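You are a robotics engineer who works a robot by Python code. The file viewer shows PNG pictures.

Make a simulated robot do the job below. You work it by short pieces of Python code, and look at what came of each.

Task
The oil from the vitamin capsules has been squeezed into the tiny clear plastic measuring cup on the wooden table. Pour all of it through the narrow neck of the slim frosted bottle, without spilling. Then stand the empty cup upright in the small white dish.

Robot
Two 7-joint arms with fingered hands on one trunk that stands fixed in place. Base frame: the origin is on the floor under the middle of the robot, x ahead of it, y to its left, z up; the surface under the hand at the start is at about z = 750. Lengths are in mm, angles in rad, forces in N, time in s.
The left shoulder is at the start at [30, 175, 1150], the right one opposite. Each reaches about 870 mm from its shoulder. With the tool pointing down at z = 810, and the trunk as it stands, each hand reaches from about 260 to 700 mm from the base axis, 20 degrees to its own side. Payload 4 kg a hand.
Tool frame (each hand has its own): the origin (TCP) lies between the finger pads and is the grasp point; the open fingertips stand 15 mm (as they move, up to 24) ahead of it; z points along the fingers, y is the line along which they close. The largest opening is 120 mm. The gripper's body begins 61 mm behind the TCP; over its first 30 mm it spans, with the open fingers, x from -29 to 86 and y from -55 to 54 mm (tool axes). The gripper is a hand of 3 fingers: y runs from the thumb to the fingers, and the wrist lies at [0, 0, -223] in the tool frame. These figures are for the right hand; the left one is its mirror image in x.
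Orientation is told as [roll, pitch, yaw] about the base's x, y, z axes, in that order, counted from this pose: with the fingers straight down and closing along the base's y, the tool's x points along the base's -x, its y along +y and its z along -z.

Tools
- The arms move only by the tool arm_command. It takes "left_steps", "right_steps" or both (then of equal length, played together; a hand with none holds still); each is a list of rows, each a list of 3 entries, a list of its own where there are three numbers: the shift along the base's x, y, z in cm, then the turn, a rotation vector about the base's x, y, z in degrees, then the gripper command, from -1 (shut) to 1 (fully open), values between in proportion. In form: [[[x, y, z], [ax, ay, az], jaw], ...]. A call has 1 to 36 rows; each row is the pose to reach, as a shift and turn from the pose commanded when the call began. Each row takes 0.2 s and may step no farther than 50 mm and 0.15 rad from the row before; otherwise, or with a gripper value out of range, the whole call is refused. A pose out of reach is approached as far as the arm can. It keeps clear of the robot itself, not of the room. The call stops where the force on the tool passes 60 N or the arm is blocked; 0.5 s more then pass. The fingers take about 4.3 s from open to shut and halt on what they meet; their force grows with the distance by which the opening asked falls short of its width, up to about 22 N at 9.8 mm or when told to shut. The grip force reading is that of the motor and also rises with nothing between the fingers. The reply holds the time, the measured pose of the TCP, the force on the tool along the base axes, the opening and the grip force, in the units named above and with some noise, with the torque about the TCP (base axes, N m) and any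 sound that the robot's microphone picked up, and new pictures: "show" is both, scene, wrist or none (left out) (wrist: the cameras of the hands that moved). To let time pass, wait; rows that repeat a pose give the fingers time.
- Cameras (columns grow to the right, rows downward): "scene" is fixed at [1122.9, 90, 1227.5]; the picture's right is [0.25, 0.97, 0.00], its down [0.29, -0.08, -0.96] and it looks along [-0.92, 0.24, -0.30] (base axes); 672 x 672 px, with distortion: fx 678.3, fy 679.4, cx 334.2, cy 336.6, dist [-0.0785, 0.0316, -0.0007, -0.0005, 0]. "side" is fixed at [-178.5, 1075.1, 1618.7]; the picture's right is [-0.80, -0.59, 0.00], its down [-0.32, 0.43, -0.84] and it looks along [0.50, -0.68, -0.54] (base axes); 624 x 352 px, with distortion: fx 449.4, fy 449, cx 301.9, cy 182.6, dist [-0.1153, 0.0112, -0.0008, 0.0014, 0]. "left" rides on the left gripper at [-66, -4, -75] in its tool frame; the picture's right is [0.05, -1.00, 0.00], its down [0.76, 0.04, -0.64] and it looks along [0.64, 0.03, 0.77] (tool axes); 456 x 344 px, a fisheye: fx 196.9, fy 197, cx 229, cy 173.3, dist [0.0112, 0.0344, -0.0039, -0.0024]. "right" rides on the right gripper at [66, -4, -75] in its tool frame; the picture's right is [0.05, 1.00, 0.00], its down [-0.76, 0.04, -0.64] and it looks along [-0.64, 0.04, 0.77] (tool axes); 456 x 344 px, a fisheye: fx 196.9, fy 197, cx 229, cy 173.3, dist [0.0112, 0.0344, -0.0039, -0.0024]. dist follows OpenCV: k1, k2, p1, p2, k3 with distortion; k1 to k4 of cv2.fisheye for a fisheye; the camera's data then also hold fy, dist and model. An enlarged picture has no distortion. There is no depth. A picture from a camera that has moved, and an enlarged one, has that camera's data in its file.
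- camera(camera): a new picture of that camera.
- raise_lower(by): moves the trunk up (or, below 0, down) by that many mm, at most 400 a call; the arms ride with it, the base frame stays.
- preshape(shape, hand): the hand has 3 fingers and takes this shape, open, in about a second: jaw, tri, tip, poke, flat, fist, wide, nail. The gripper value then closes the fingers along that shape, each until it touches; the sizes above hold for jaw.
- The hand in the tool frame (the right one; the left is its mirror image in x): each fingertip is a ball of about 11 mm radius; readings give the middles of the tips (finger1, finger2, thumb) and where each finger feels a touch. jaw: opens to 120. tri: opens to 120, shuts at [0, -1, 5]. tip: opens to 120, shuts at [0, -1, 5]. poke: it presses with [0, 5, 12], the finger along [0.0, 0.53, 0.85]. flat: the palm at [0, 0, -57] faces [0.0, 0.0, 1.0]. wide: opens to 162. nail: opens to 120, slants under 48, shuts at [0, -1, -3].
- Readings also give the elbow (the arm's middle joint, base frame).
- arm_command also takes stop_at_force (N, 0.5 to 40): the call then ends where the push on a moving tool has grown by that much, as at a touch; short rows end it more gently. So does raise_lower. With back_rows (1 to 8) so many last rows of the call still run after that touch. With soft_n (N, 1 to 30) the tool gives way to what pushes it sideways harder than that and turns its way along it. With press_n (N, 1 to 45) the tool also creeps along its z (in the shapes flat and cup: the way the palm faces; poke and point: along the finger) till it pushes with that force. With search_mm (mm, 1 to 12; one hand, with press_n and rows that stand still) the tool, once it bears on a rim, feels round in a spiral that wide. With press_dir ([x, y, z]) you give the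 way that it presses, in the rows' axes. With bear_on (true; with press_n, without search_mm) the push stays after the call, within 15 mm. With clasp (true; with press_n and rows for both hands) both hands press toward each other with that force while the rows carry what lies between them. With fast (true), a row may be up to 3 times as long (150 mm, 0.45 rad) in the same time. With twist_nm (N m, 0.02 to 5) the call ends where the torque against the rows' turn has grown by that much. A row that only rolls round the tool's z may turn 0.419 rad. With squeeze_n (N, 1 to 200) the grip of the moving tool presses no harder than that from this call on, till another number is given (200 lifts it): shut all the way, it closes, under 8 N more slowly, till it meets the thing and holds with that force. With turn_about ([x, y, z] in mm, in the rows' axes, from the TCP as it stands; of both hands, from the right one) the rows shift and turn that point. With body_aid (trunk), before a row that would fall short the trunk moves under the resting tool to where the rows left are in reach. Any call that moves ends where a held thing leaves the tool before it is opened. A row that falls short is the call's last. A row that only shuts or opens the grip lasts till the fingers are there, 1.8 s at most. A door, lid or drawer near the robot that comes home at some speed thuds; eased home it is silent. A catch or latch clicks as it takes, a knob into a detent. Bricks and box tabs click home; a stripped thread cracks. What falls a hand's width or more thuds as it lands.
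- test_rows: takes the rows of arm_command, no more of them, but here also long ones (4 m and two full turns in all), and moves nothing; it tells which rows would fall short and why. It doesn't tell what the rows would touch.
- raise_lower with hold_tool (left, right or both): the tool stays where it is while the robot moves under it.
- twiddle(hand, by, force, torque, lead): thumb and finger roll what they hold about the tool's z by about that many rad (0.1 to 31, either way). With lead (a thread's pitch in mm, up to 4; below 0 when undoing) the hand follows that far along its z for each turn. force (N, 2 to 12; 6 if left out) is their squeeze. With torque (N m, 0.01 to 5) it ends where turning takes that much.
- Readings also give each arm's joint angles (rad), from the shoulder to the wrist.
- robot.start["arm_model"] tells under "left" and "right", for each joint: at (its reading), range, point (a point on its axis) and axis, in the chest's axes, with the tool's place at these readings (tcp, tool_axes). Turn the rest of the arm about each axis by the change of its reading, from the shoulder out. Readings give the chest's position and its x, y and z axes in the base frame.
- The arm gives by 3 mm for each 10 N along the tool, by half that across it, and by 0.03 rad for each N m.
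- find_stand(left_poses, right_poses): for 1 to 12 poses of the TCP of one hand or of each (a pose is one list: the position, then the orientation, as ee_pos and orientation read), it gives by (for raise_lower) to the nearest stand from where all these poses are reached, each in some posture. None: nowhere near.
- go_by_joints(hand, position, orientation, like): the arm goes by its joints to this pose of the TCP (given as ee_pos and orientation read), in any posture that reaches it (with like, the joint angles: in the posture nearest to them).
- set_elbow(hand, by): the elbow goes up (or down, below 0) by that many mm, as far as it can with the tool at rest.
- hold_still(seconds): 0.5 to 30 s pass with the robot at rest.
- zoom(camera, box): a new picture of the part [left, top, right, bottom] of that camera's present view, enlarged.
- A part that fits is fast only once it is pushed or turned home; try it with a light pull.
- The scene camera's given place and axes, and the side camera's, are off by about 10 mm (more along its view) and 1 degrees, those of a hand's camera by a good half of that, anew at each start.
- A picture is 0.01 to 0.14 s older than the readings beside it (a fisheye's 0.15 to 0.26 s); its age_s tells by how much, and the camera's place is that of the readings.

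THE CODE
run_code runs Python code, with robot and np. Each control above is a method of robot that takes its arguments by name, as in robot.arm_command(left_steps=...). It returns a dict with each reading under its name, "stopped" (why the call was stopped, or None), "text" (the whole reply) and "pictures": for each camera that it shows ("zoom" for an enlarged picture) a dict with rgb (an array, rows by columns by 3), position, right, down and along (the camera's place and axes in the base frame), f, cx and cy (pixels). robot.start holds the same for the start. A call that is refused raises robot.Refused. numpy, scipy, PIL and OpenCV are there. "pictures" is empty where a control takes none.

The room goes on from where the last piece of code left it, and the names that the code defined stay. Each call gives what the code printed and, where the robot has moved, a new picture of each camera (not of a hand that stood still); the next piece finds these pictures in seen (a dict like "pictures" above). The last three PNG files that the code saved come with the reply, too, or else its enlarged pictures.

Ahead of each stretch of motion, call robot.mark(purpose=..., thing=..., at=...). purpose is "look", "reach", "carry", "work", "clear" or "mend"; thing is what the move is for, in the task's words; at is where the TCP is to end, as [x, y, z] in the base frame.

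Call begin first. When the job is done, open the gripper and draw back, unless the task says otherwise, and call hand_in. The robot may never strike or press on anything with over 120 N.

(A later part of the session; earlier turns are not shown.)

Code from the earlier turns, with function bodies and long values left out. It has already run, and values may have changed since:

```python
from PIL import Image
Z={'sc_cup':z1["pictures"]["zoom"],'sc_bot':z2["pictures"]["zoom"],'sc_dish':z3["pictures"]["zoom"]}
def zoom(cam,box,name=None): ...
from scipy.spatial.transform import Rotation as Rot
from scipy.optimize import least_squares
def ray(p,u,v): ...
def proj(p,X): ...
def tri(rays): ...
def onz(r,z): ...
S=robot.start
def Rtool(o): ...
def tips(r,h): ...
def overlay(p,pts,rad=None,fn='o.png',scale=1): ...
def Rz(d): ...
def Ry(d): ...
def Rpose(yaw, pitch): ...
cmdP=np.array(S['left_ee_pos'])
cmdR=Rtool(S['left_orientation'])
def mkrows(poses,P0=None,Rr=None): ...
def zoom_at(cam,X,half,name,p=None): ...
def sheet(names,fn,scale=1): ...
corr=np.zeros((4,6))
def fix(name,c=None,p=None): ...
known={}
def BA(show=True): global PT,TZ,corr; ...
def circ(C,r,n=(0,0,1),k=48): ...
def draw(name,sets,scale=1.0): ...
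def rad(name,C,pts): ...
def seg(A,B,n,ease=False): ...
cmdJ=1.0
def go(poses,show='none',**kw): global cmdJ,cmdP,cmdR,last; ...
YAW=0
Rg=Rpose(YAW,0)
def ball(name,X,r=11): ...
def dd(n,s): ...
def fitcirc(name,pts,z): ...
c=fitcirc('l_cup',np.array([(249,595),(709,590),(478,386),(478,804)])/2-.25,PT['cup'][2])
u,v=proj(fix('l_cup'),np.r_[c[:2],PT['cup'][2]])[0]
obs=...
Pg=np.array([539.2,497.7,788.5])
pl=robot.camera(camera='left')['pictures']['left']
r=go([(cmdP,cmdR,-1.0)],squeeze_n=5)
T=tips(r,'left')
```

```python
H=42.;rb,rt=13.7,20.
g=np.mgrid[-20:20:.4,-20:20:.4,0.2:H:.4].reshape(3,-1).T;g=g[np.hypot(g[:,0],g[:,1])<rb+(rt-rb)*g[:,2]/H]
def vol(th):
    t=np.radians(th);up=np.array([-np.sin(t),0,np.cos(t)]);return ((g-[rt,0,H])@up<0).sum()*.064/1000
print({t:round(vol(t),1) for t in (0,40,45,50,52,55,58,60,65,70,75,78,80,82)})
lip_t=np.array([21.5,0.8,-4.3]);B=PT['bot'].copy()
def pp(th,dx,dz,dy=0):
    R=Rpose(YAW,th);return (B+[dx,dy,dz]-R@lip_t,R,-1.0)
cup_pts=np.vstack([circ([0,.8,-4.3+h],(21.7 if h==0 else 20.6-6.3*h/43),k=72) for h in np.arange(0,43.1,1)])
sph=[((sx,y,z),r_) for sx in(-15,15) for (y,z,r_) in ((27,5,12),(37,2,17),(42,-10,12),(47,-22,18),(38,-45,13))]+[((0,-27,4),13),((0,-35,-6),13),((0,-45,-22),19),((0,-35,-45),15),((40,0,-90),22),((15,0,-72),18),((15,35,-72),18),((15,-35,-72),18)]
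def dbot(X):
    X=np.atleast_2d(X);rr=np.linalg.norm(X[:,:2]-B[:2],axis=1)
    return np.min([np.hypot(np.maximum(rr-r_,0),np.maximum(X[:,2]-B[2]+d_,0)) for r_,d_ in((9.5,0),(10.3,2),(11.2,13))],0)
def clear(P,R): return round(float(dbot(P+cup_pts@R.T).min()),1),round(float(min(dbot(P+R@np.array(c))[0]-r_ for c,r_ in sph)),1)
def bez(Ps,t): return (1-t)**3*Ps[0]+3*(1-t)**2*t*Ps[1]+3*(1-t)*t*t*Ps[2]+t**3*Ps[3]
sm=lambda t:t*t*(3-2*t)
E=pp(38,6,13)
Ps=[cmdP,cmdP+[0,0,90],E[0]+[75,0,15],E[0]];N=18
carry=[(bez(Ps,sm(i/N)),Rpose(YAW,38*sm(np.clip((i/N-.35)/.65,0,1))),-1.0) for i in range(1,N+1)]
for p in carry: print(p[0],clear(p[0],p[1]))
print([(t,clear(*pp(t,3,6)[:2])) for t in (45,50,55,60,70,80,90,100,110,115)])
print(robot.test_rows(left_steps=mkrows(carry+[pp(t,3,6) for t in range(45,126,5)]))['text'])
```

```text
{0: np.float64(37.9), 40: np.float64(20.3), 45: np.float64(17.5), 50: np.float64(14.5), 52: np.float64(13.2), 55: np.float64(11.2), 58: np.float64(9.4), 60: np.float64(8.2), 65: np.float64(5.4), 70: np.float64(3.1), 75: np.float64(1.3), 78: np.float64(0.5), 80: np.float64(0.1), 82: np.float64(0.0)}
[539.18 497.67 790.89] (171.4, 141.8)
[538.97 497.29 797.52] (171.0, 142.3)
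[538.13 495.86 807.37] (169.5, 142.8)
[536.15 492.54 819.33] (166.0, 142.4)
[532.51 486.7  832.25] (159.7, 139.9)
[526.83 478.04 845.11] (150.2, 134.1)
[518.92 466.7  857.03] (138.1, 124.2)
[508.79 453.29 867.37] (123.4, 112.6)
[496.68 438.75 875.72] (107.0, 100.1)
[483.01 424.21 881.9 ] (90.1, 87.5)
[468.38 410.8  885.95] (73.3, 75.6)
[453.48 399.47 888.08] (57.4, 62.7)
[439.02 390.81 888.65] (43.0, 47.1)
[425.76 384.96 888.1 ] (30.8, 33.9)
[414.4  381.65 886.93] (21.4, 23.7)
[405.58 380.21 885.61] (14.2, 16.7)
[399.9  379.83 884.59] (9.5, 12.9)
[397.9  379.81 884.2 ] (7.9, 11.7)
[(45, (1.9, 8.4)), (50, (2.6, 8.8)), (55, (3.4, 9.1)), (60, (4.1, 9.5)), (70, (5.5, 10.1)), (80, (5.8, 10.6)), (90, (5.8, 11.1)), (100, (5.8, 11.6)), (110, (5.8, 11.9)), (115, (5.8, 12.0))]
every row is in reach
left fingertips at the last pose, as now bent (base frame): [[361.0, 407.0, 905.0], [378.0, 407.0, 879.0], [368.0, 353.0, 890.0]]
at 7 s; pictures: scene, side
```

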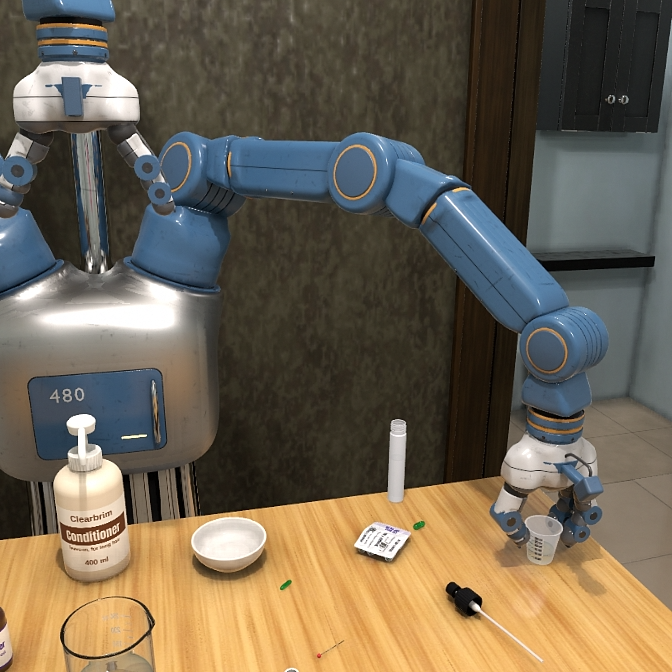

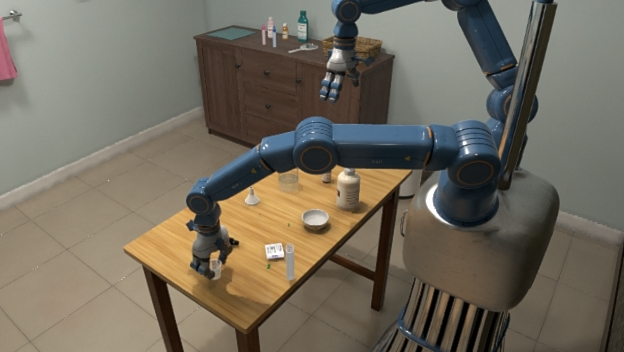

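```python
robot.mark(purpose='carry',thing='tiny clear plastic measuring cup, to the slim frosted bottle',at=list(map(float,E[0])))
r=go(carry)
def look(tag,r):
    P=np.array(r['left_ee_pos']);R=Rtool(r['left_orientation'])
    print('lip-B',P+R@lip_t-B)
    sets=[P+circ([0,.8,-4.3],21.7)@R.T,circ(B,9.5,k=24),P+circ([0,.8,38.7],14.3)@R.T]
    zoom_at('left',B+[5,0,12],60,'l_'+tag);zoom_at('scene',B+[0,0,0],56,'sc_'+tag);zoom_at('side',B+[0,0,5],40,'sd_'+tag)
    Image.fromarray(draw('l_'+tag,sets,2)).save('a.png');Image.fromarray(draw('sc_'+tag,sets,1.5)).save('b.png');Image.fromarray(draw('sd_'+tag,sets,2)).save('c.png')
look('h',r)
```

```text
clock: 10.6
left_ee_pos: [399.3, 380.4, 885.7]
left_orientation: [0.0, -0.66, 0.001]
left_contact_force: [0.2, -1.3, 0.2]
left_ft_torque: [-0.02, -0.02, -0.01]
left_opening: 30.9
left_gripper_force: 5.1
left_shape: jaw
left_fingertips: [[-15.3, 27.1, 5.4], [15.0, 26.2, 5.1], [-0.2, -27.0, 3.8]]
left_touch: [[-11.9, 20.0, 4.3], [10.3, 18.1, 3.9], [0.6, -18.6, 1.9]]
left_joint angles: [0.843, 0.522, 0.087, 2.325, -0.471, -0.447, 1.175]
left_elbow: [164.4, 404.7, 1353.7]
left joints allow a turn about the tool's z of: [5.934, -4.363]
trunk travel left (down, up): [-211.0, 329.0]
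chest position: [1.9, -0.5, 1148.5]
chest axes: [[1.0, 0.0001, -0.0004], [-0.0001, 1.0, 0.0], [0.0004, 0.0, 1.0]]
stopped None | cmd [397.9  379.81 884.2 ]
lip-B [ 7.37  0.58 14.57]
l_h {'f': 665.7, 'cx': 232.1, 'cy': 73.7, 'rgb': (456, 456, 3)}
sc_h {'f': 4039.6, 'cx': -76.3, 'cy': -186.7, 'rgb': (672, 672, 3)}
sd_h {'f': 3456.4, 'cx': 412.0, 'cy': -303.6, 'rgb': (350, 624, 3)}
at 11 s; pictures: scene, left, side, a.png, b.png, c.png
```

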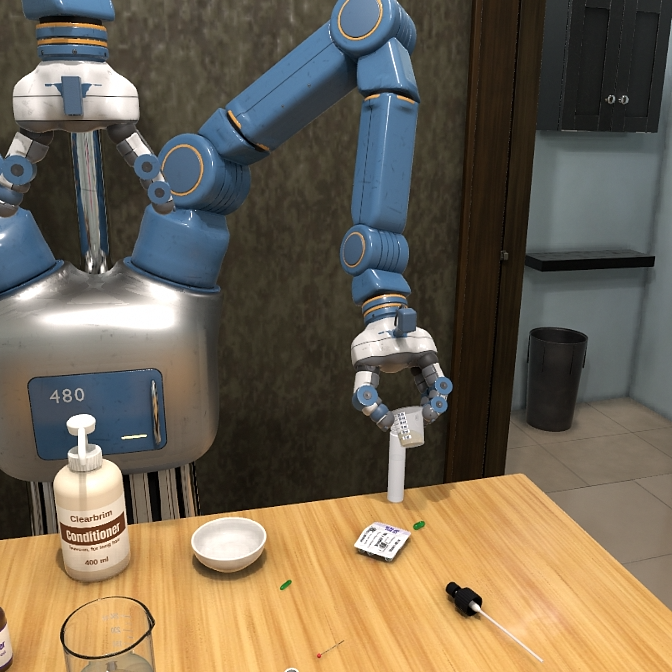

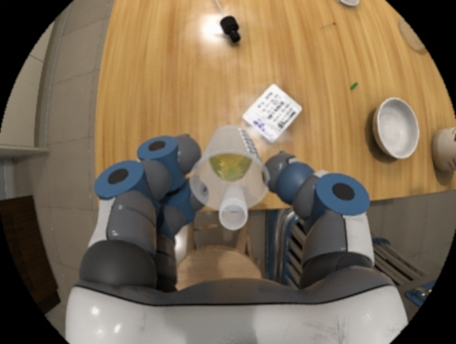

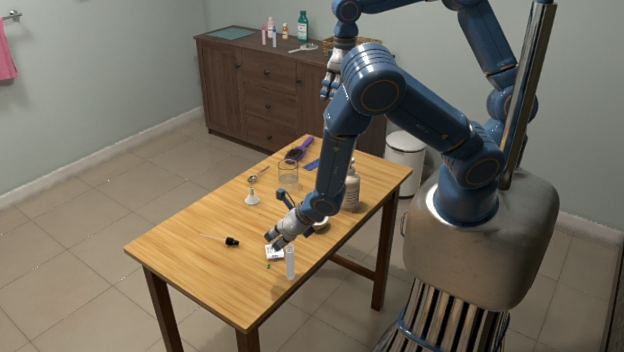

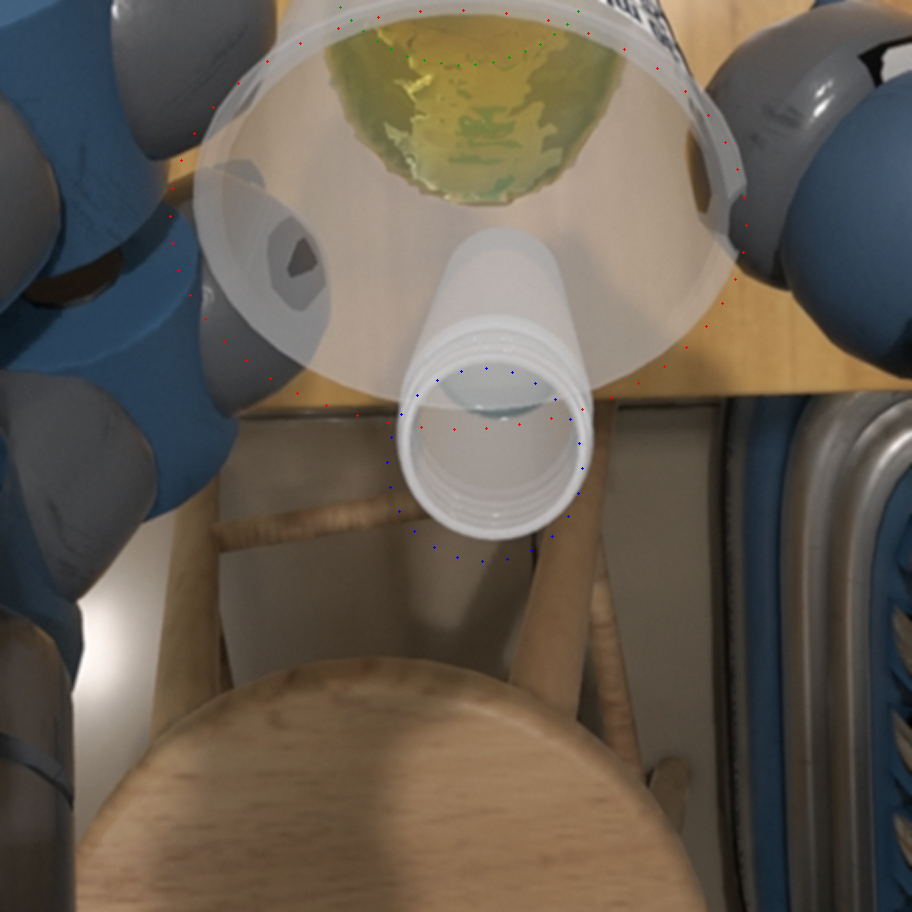

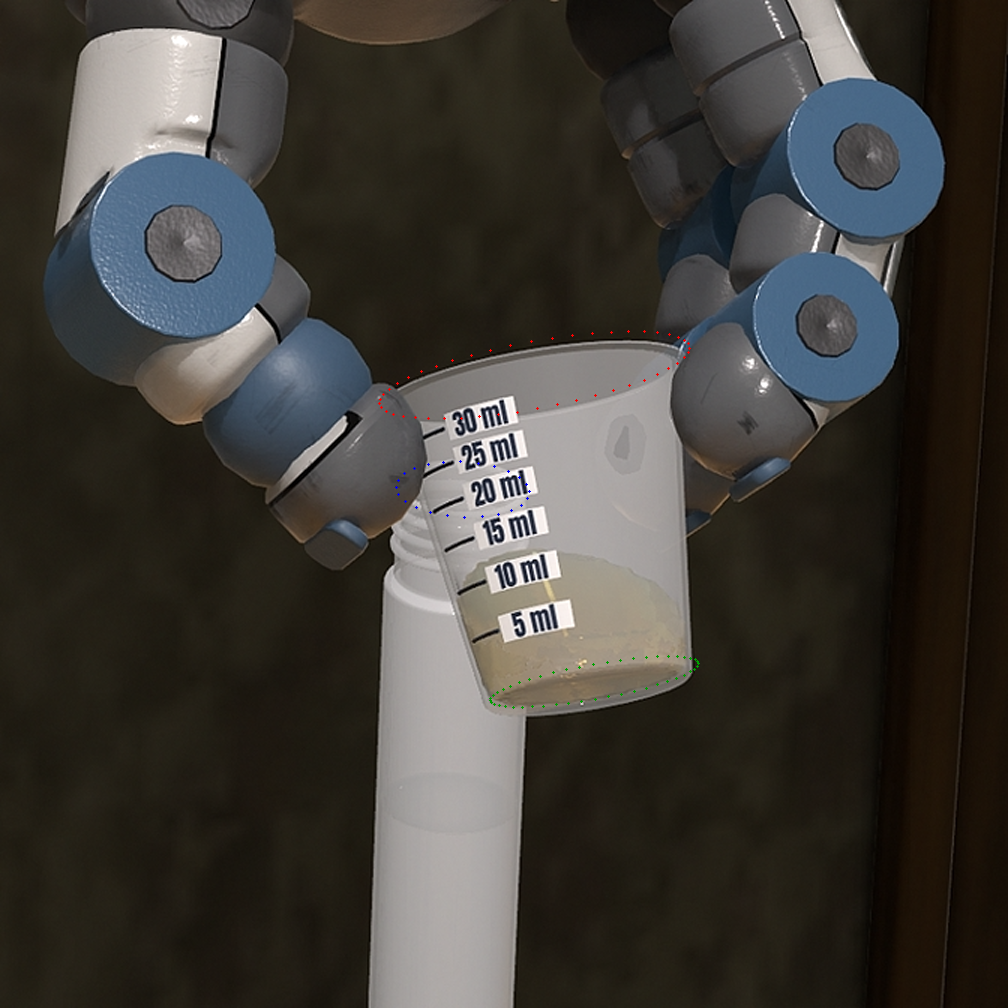

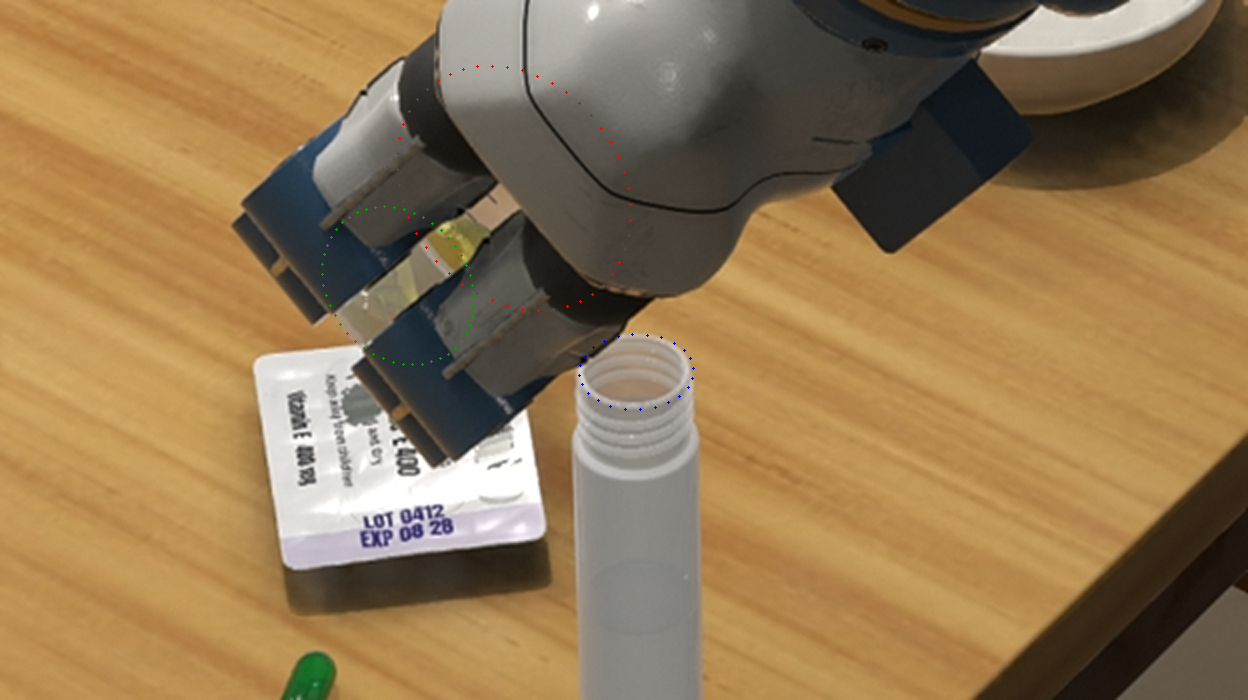

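```python
def zoom_avg(cam,box,name,n=6):
    ps=[robot.zoom(camera=cam,box=box)["pictures"]["zoom"] for _ in range(n)]
    p=dict(ps[-1])
    for k in('position','right','down','along'): p[k]=np.mean([q[k] for q in ps],0)
    print('pos sd',np.std([q['position'] for q in ps],0),'mean',p['position'],p['along'].round(4).tolist())
    p['rgb']=np.mean([q['rgb'] for q in ps],0).astype(np.uint8);Z[name]=p;return p
p=zoom_avg('left',[170,115,294,239],'l_h2')
Rm=Rtool(r['left_orientation']);Pm=p['position']-Rm@np.array([-66,-4,-75.]);print('tcp from cam',Pm)
sets=[Pm+circ([0,.8,-4.3],21.7)@Rm.T,circ(B,9.5,k=24),Pm+circ([0,.8,38.7],14.3)@Rm.T,circ(np.r_[B[:2],TZ+1],11,k=24)]
Image.fromarray(draw('l_h2',sets,2)).save('a.png')
zoom('left',[235,70,435,170],'l_h3');Image.fromarray(draw('l_h3',[circ(PT['dish'],42.3),np.array([PT[k] for k in('b1','b2','b3','b4','cap2')]),circ(np.r_[PT['dish'][:2],TZ+8.5],23)],2)).save('b.png')
```

```text
pos sd [0. 0. 0.] mean [405.3 375.8 985.8] [-0.0394, 0.0346, -0.9986]
tcp from cam [399.14 379.79 886.08]
l_h3 {'f': 256.9, 'cx': -7.9, 'cy': 346.2, 'rgb': (456, 456, 3)}
at 11 s; pictures: a.png, b.png
```

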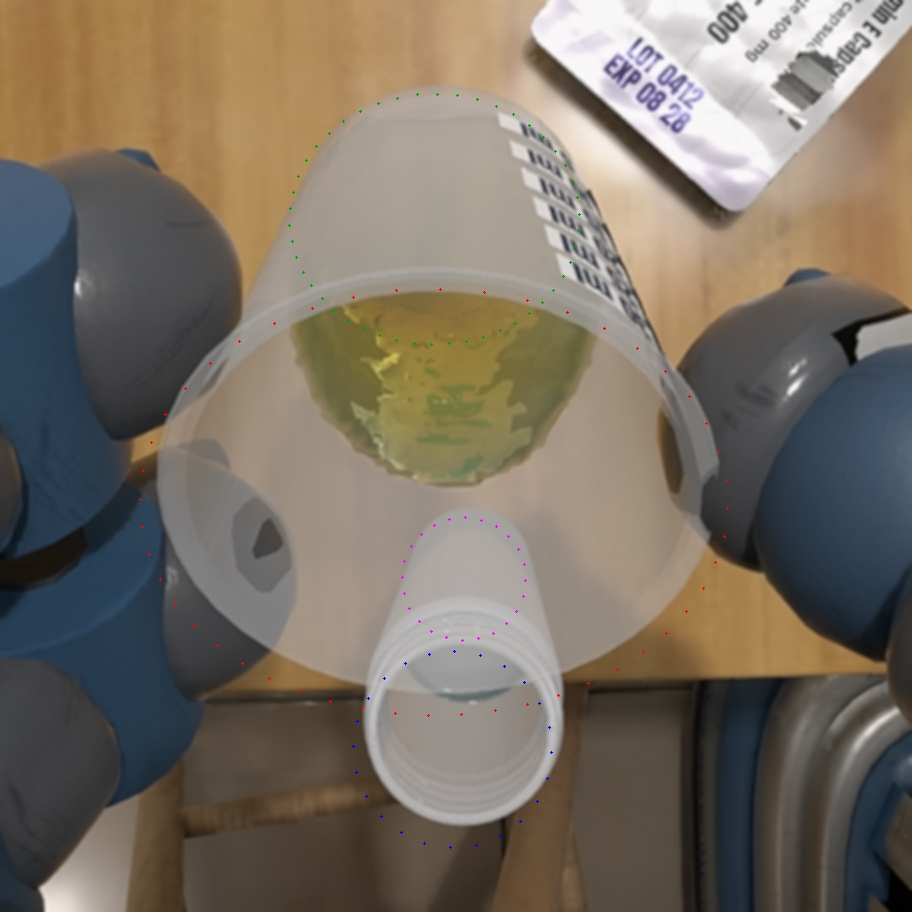

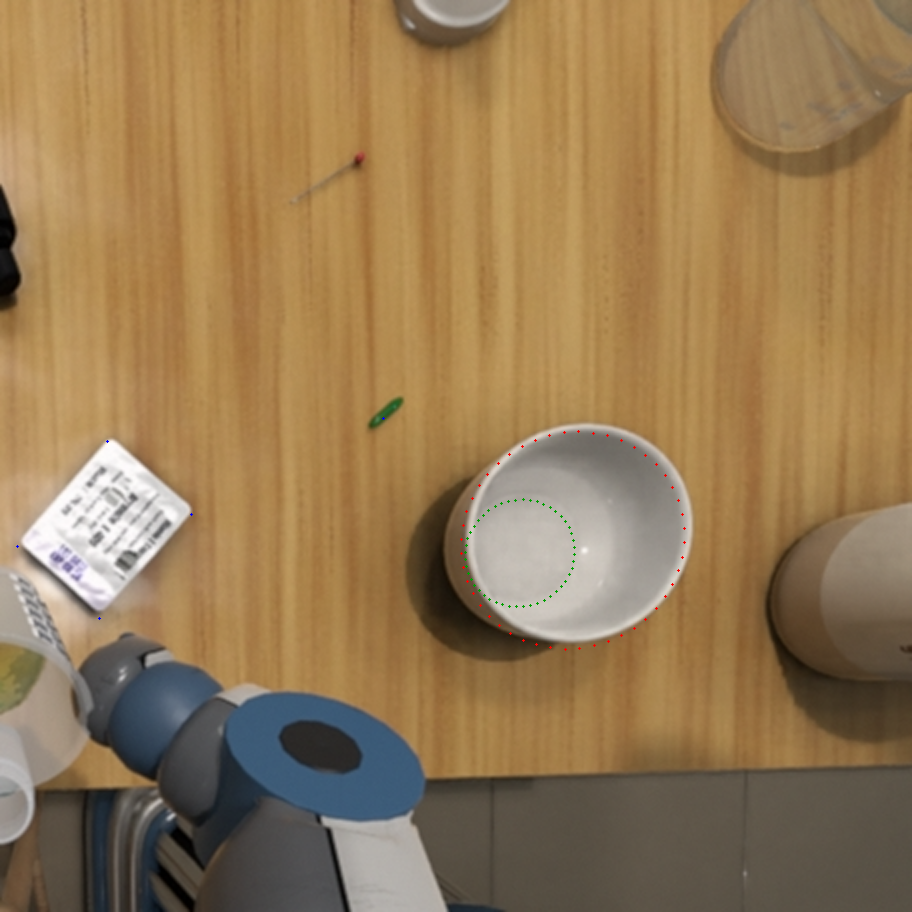

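```python
def edge_res(p,C,rad_,n,pts):
    Q=proj(p,circ(C,rad_,n,360));c=Q.mean(0);out=[];mm=np.linalg.norm(C-p['position'])/p['f']
    for q in np.atleast_2d(pts):
        i=np.argmin(np.linalg.norm(Q-q,axis=1));t=Q[(i+1)%360]-Q[i-1];nn=np.array([t[1],-t[0]]);nn/=np.linalg.norm(nn)
        if nn@(Q[i]-c)<0:nn=-nn
        out.append(nn@(q-Q[i])*mm)
    return np.array(out)
h=lambda a,s=2:(np.array(a,float)+.5)/s-.5
rimL=h([(159,475),(717,465),(440,268),(450,692),(280,649),(650,620),(240,326),(640,325)])
botL=h([(440,86),(350,118),(530,116)])
neckL=h([(366,725),(561,725),(463,825)])
rimS=h([(690,358),(600,340),(480,357),(410,382),(600,402)],1.5)
botS=h([(483,704),(693,672),(530,716),(620,705)],1.5)
kp=[('b1',(110,436)),('b2',(195,508)),('b3',(19,543)),('b4',(99,613)),('cap2',(386,413)),('pin',(359,159)),('dish',(580,533))]
def f(x):
    c=corr.copy();c[2]+=x[:6];pL=fix('l_h2',c);p3=fix('l_h3',c);pS=fix('sc_h')
    C=x[6:9];n=Rot.from_rotvec([x[9],x[10],0],degrees=True).apply(-Rm[:,2])
    r_=[x[:3]/.4,x[3:6]/2,edge_res(pL,C,21.7,n,rimL)/.2,edge_res(pL,C-42.3*n,14.3,n,botL)/.3,edge_res(pL,B,9.5,[0,0,1],neckL)/.15,
        edge_res(pS,C,21.7,n,rimS)/.3,edge_res(pS,C-42.6*n,14.3,n,botS)/.3,edge_res(pL,np.r_[B[:2],TZ+1],11,[0,0,1],h([(468,509)]))/.4]
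    for k,uv in kp:
        o,d=ray(p3,*h(uv));r_.append(np.cross(PT[k]-o,d)/1.2)
    return np.concatenate(r_)
s=least_squares(f,np.r_[np.zeros(6),Pm+Rm@[0,.8,-4.3],0,0],diff_step=None,x_scale=1.0)
print(s.cost,s.x);C=s.x[6:9];n=Rot.from_rotvec([s.x[9],s.x[10],0],degrees=True).apply(-Rm[:,2])
rim=circ(C,21.7,n,720);lip=rim[np.argmin(rim[:,2])]
print('axis',n,'tilt',np.degrees(np.arccos(n[2])),'lip-B',lip-B,'C-B',C-B)
print('in commanded tool frame: centre',cmdR.T@(C-cmdP),'axis',(cmdR.T@n).round(3).tolist())
print('in measured tool frame: centre',Rm.T@(C-np.array(r['left_ee_pos'])))
dcL=s.x[:6].copy()
c=corr.copy();c[2]+=dcL;pL=fix('l_h2',c);A=np.stack([pL['right'],pL['down'],pL['along']],1)
Ccam=A.T@(C-pL['position']);ncam=A.T@n;print(Ccam,ncam)
```

```text
18.346812751582817 [ -0.03  -0.45   0.2    0.02   1.59  -1.47 396.54 381.08 887.66  -0.86
   0.09]
axis [-0.61  0.01  0.79] tilt 37.73117395100238 lip-B [ 7.07  0.79 13.03] C-B [24.23  0.48 26.31]
in commanded tool frame: centre [-1.06  1.28 -3.56] axis [-0.005, 0.011, -1.0]
in measured tool frame: centre [ 0.98  0.69 -3.24]
[  0.46   6.02 104.09] [-0.02  0.64 -0.77]
at 11 s; pictures: none, as the robot has not moved
```

```python
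off=np.array([-0.9,-0.7,0.0])
def pq(th,dx,dz): return pp(th,dx+off[0],dz+off[2],off[1])
robot.mark(purpose='work',thing='pour the oil from the measuring cup into the slim frosted bottle',at=list(map(float,pq(110,2,4.5)[0])))
N=10
rows=[pq(38+14*(i/N),6.9+(3-6.9)*sm(i/N),13+(6.5-13)*(i/N)) for i in range(1,N+1)]
print([clear(p[0]-off,p[1]) for p in rows])
r=go(rows)
def look2(tag,r):
    P=np.array(r['left_ee_pos']);R=Rtool(r['left_orientation'])
    print('lip-B by readings',P+R@np.array([22.2,.7,-3.4])-B)
    zoom('left',[185,150,281,246],'l_'+tag);zoom_at('scene',B+[0,0,-10],56,'sc_'+tag,S['pictures']['scene']);zoom_at('side',B+[0,0,-10],45,'sd_'+tag,S['pictures']['side'])
    Image.fromarray(draw('l_'+tag,[],2)).save('a.png');Image.fromarray(draw('sc_'+tag,[circ(B,9.5,k=12)],1.5)).save('b.png');Image.fromarray(draw('sd_'+tag,[],2)).save('c.png')
look2('p1',r)
```

```text
[(8.2, 12.0), (7.8, 11.7), (7.3, 11.4), (6.6, 11.0), (6.0, 10.6), (5.4, 10.3), (4.8, 9.9), (4.2, 9.5), (3.7, 9.3), (3.4, 9.1)]
clock: 13.6
left_ee_pos: [390.8, 379.1, 881.1]
left_orientation: [-0.003, -0.906, 0.005]
left_contact_force: [0.5, -0.4, -0.9]
left_ft_torque: [0.03, -0.02, -0.02]
left_opening: 30.9
left_gripper_force: 5.1
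left_shape: jaw
left_fingertips: [[-15.3, 27.1, 5.4], [15.0, 26.2, 5.1], [-0.2, -27.0, 3.8]]
left_touch: [[-12.5, 19.3, 2.3], [10.7, 18.1, 2.3], [0.0, -18.3, 2.1]]
left_joint angles: [1.016, 0.63, 0.124, 2.386, -0.675, -0.806, 1.168]
left_elbow: [151.9, 440.4, 1317.1]
left joints allow a turn about the tool's z of: [5.76, -4.363]
trunk travel left (down, up): [-211.0, 329.0]
chest position: [1.8, -0.4, 1148.5]
chest axes: [[1.0, 0.0, -0.0003], [0.0, 1.0, -0.0001], [0.0003, 0.0001, 1.0]]
stopped None | cmd [391.04 379.11 882.14]
lip-B by readings [ 2.12 -0.88  4.38]
l_p1 {'f': 876.3, 'cx': 208.2, 'cy': 108.2, 'rgb': (456, 456, 3)}
sc_p1 {'f': 4036.6, 'cx': -76.3, 'cy': -228.1, 'rgb': (672, 672, 3)}
sd_p1 {'f': 3097.8, 'cx': 401.9, 'cy': -278.6, 'rgb': (350, 624, 3)}
at 14 s; pictures: scene, left, side, a.png, b.png, c.png
```

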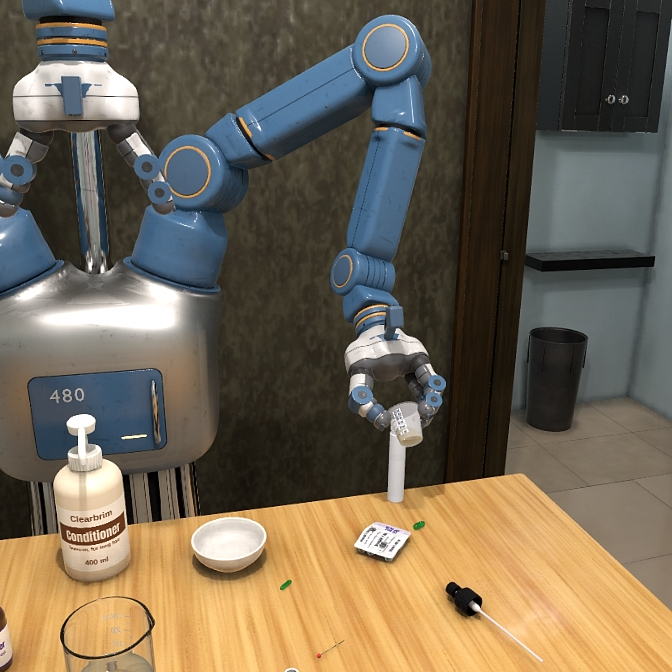

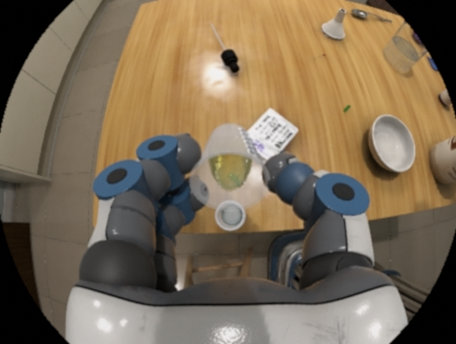

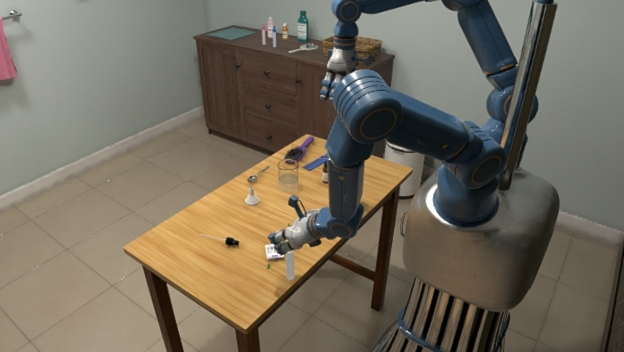

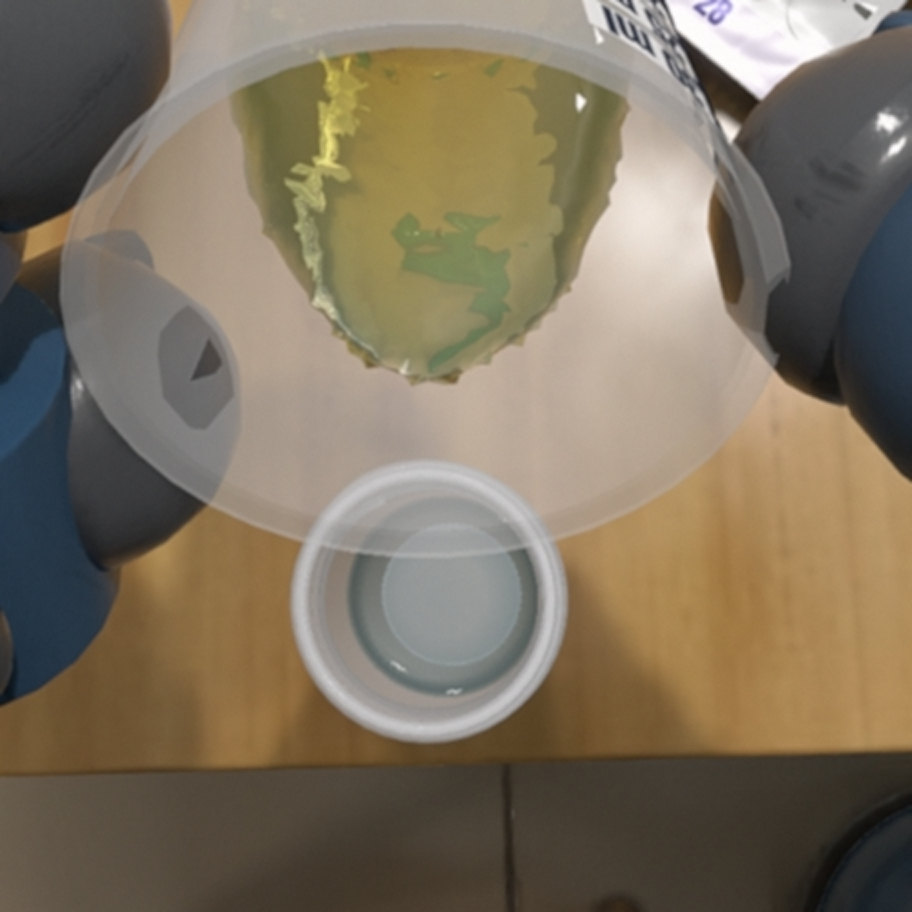

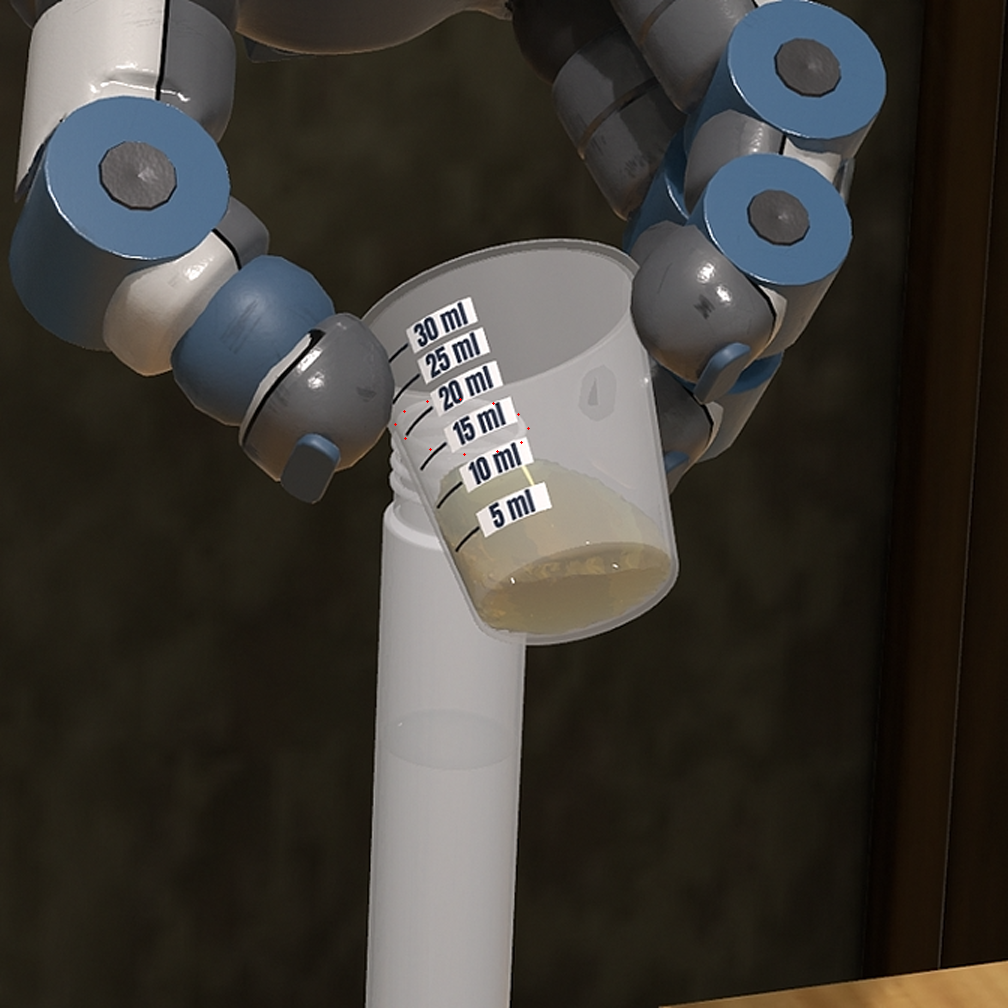

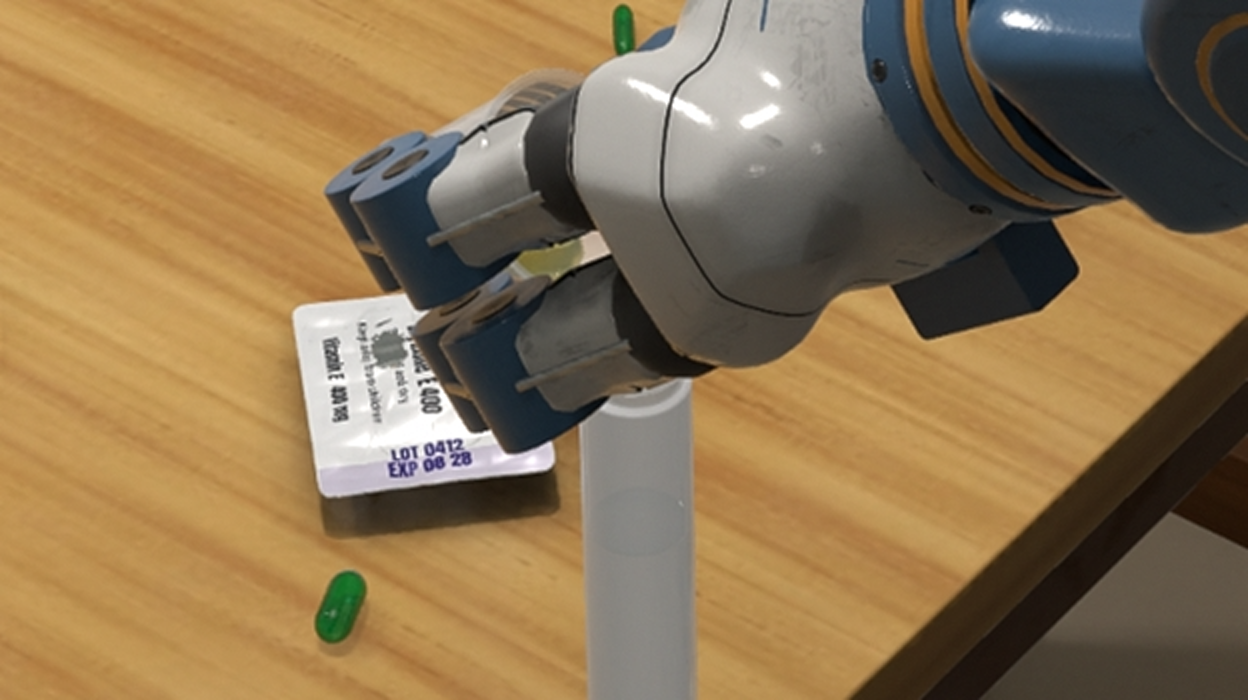

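```python
def rel(tag,neck,rimS=None,botS=None):
    def parts(x):
        c=corr.copy();c[2]+=dcL;pL=fix('l_'+tag,c);pL['position']=pL['position']+x;A=np.stack([pL['right'],pL['down'],pL['along']],1)
        return pL,pL['position']+A@Ccam,A@ncam
    def f(x):
        pL,C,n=parts(x);r_=[x/1.5,edge_res(pL,B,9.5,[0,0,1],h(neck))/.15]
        if rimS:r_.append(edge_res(fix('sc_'+tag),C,21.7,n,h(rimS,1.5))/.3)
        if botS:r_.append(edge_res(fix('sc_'+tag),C-42.6*n,14.3,n,h(botS,1.5))/.3)
        return np.concatenate(r_)
    s=least_squares(f,np.zeros(3)+.01);pL,C,n=parts(s.x);rim=circ(C,21.7,n,720);lip=rim[np.argmin(rim[:,2])]
    print('cost',round(s.cost,1),'lip-B',lip-B,'tilt',np.degrees(np.arccos(n[2])));return lip-B
d=rel('p1',[(292,603),(568,600),(430,460),(430,743)],[(560,238),(420,274),(625,257)],[(545,644),(678,575)])
assert 3.5<d[2]<9
off=np.array([-0.8,-0.3,0.5])
N=20
rows=[pq(52+10*(i/N),3,6.3-1.0*(i/N)) for i in range(1,N+1)]
r=go(rows);look2('p2',r)
```

```text
cost 10.7 lip-B [ 2.96 -0.92  6.39] tilt 51.79219365943902
clock: 18.4
left_ee_pos: [389.6, 380.0, 883.5]
left_orientation: [-0.002, -1.08, 0.002]
left_contact_force: [-0.4, -0.4, -0.5]
left_ft_torque: [0.01, -0.03, 0.04]
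left_opening: 31.5
left_gripper_force: 4.7
left_shape: jaw
left_fingertips: [[-15.3, 27.1, 5.4], [15.0, 26.2, 5.1], [-0.2, -27.0, 3.8]]
left_touch: [[-12.4, 19.2, 2.8], [10.7, 18.3, 3.0], [0.0, -18.0, 2.0]]
left_joint angles: [1.112, 0.724, 0.131, 2.382, -0.815, -1.021, 1.143]
left_elbow: [143.6, 458.4, 1285.1]
left joints allow a turn about the tool's z of: [5.411, -4.538]
trunk travel left (down, up): [-211.0, 329.0]
chest position: [1.9, -0.4, 1148.5]
chest axes: [[1.0, 0.0, -0.0004], [0.0, 1.0, -0.0001], [0.0004, 0.0001, 1.0]]
stopped None | cmd [388.4  379.51 884.11]
lip-B by readings [3.83 0.07 4.17]
l_p2 {'f': 876.3, 'cx': 208.2, 'cy': 108.2, 'rgb': (456, 456, 3)}
sc_p2 {'f': 4036.6, 'cx': -76.3, 'cy': -228.1, 'rgb': (672, 672, 3)}
sd_p2 {'f': 3097.8, 'cx': 401.9, 'cy': -278.6, 'rgb': (350, 624, 3)}
at 19 s; pictures: scene, left, side, a.png, b.png, c.png
```

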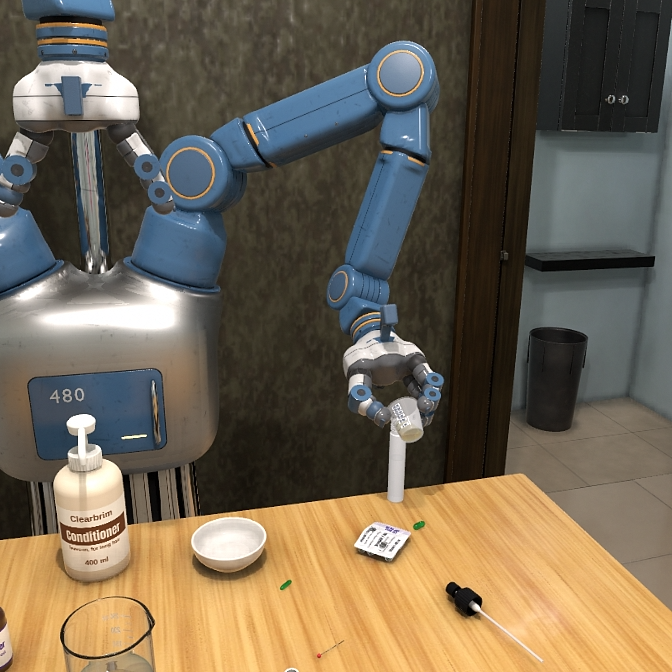

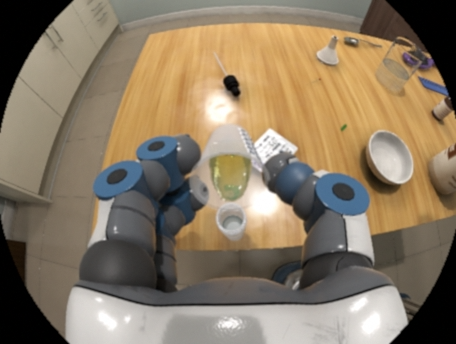

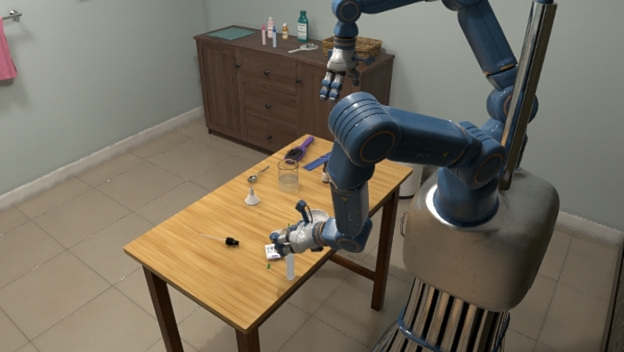

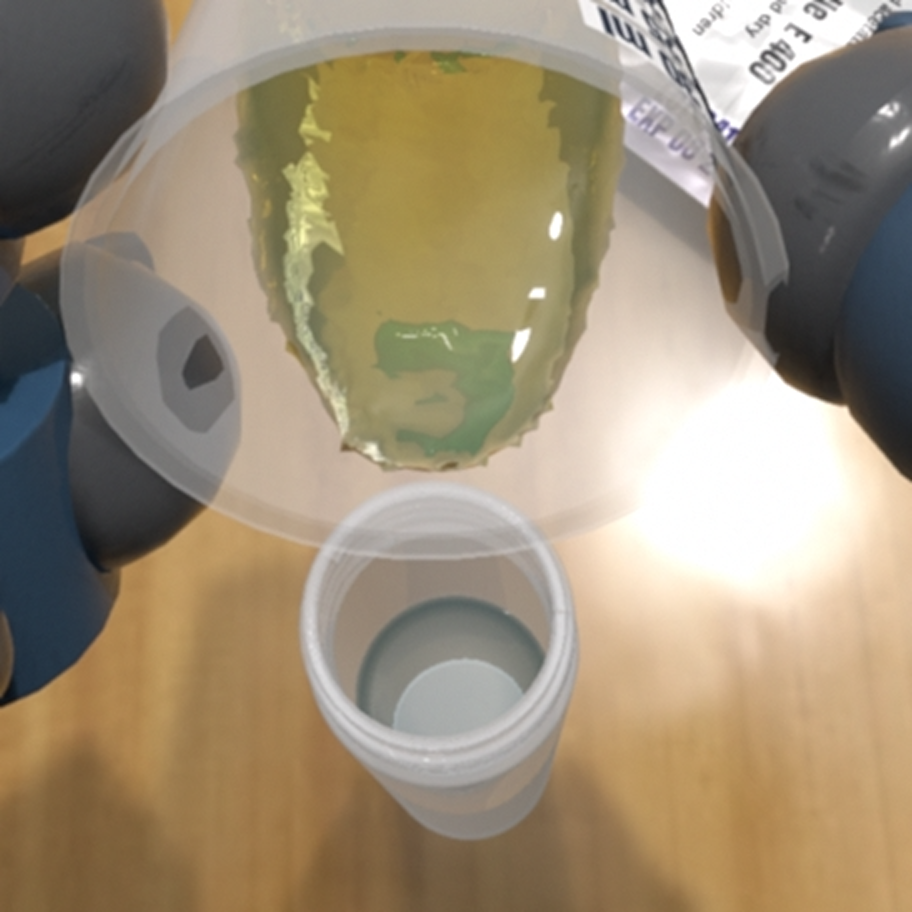

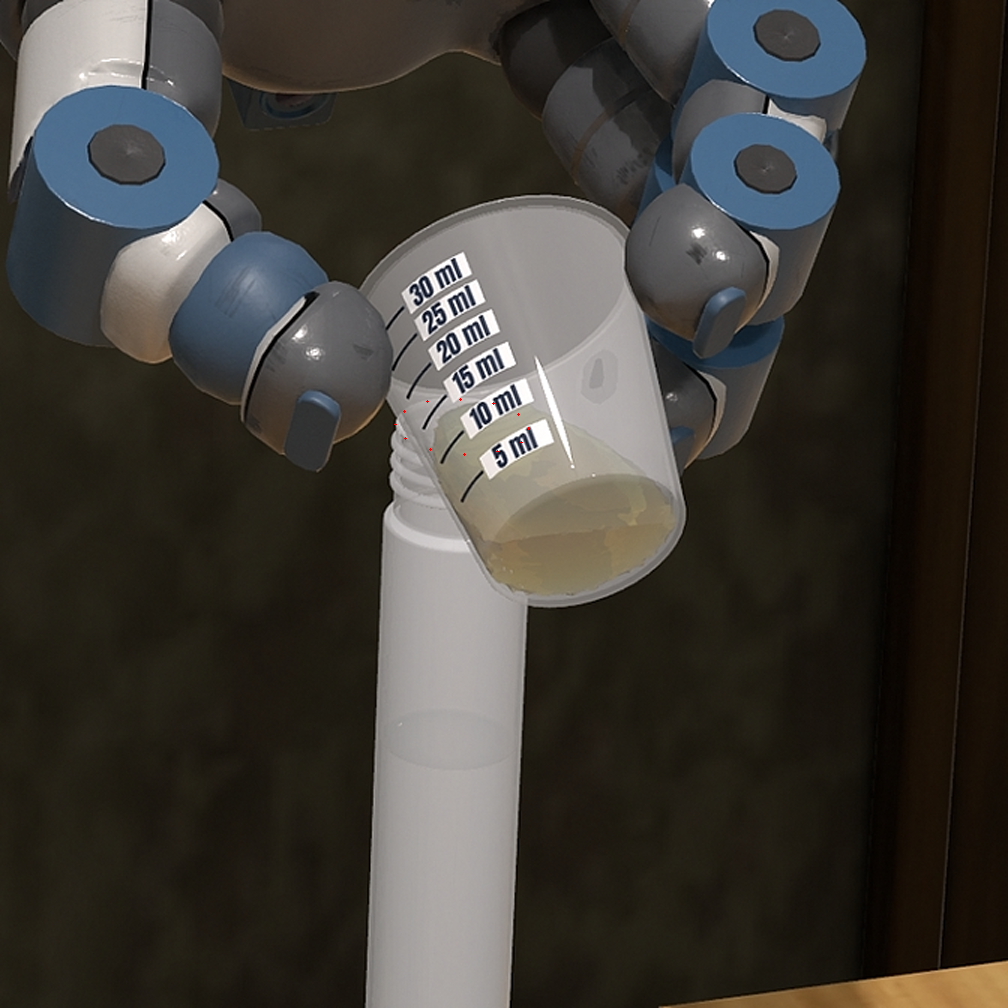

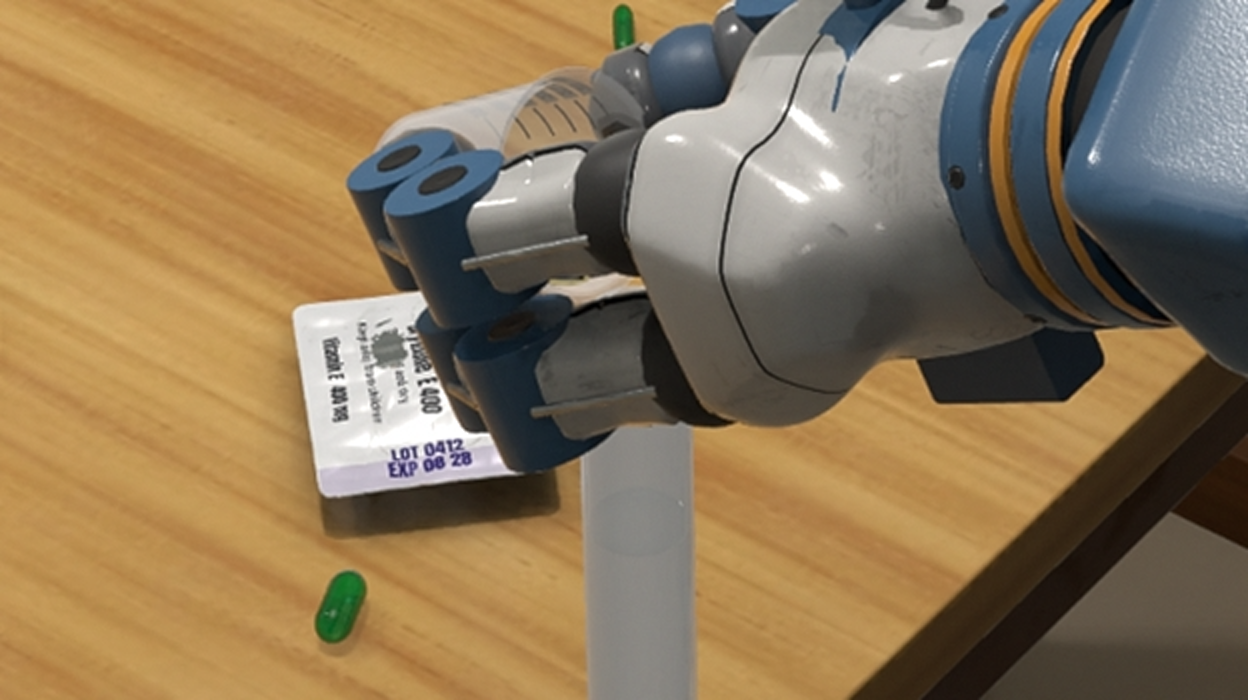

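```python
d=rel('p2',[(301,622),(576,618),(438,482),(438,756)],[(540,194),(410,237),(620,217)],[(555,607),(686,515)])
assert 3.5<d[2]<9 and abs(d[1])<1.2 and 1.5<d[0]<4.5
N=36
rows=[pq(62+9*(i/N),3-0.7*min(1,i/12),5.3-1.0*(i/N)) for i in range(1,N+1)]
r=go(rows,show='wrist');Image.fromarray(r['pictures']['left']['rgb']).save('w.png');look2('p3',r)
```

```text
cost 2.3 lip-B [ 3.   -0.63  6.58] tilt 61.73298357109787
clock: 26.3
left_ee_pos: [384.4, 380.7, 885.4]
left_orientation: [-0.002, -1.234, 0.002]
left_contact_force: [-0.4, -0.4, -0.9]
left_ft_torque: [-0.01, 0.0, -0.04]
left_opening: 30.9
left_gripper_force: 4.6
left_shape: jaw
left_fingertips: [[-15.3, 27.1, 5.4], [15.0, 26.2, 5.1], [-0.3, -27.8, 2.9]]
left_touch: [[-12.1, 19.2, 2.7], [11.5, 18.2, 2.9], [-0.6, -17.5, 2.3]]
left_joint angles: [1.189, 0.829, 0.133, 2.349, -0.946, -1.196, 1.115]
left_elbow: [134.4, 475.1, 1249.5]
left joints allow a turn about the tool's z of: [4.887, -4.538]
trunk travel left (down, up): [-211.0, 329.0]
chest position: [1.8, -0.4, 1148.5]
chest axes: [[1.0, 0.0, -0.0003], [0.0, 1.0, -0.0001], [0.0003, 0.0001, 1.0]]
stopped None | cmd [384.88 379.51 885.08]
lip-B by readings [1.54 0.78 4.22]
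l_p3 {'f': 876.3, 'cx': 208.2, 'cy': 108.2, 'rgb': (456, 456, 3)}
sc_p3 {'f': 4036.6, 'cx': -76.3, 'cy': -228.1, 'rgb': (672, 672, 3)}
sd_p3 {'f': 3097.8, 'cx': 401.9, 'cy': -278.6, 'rgb': (350, 624, 3)}
at 29 s; pictures: scene, left, side, a.png, b.png, c.png
```

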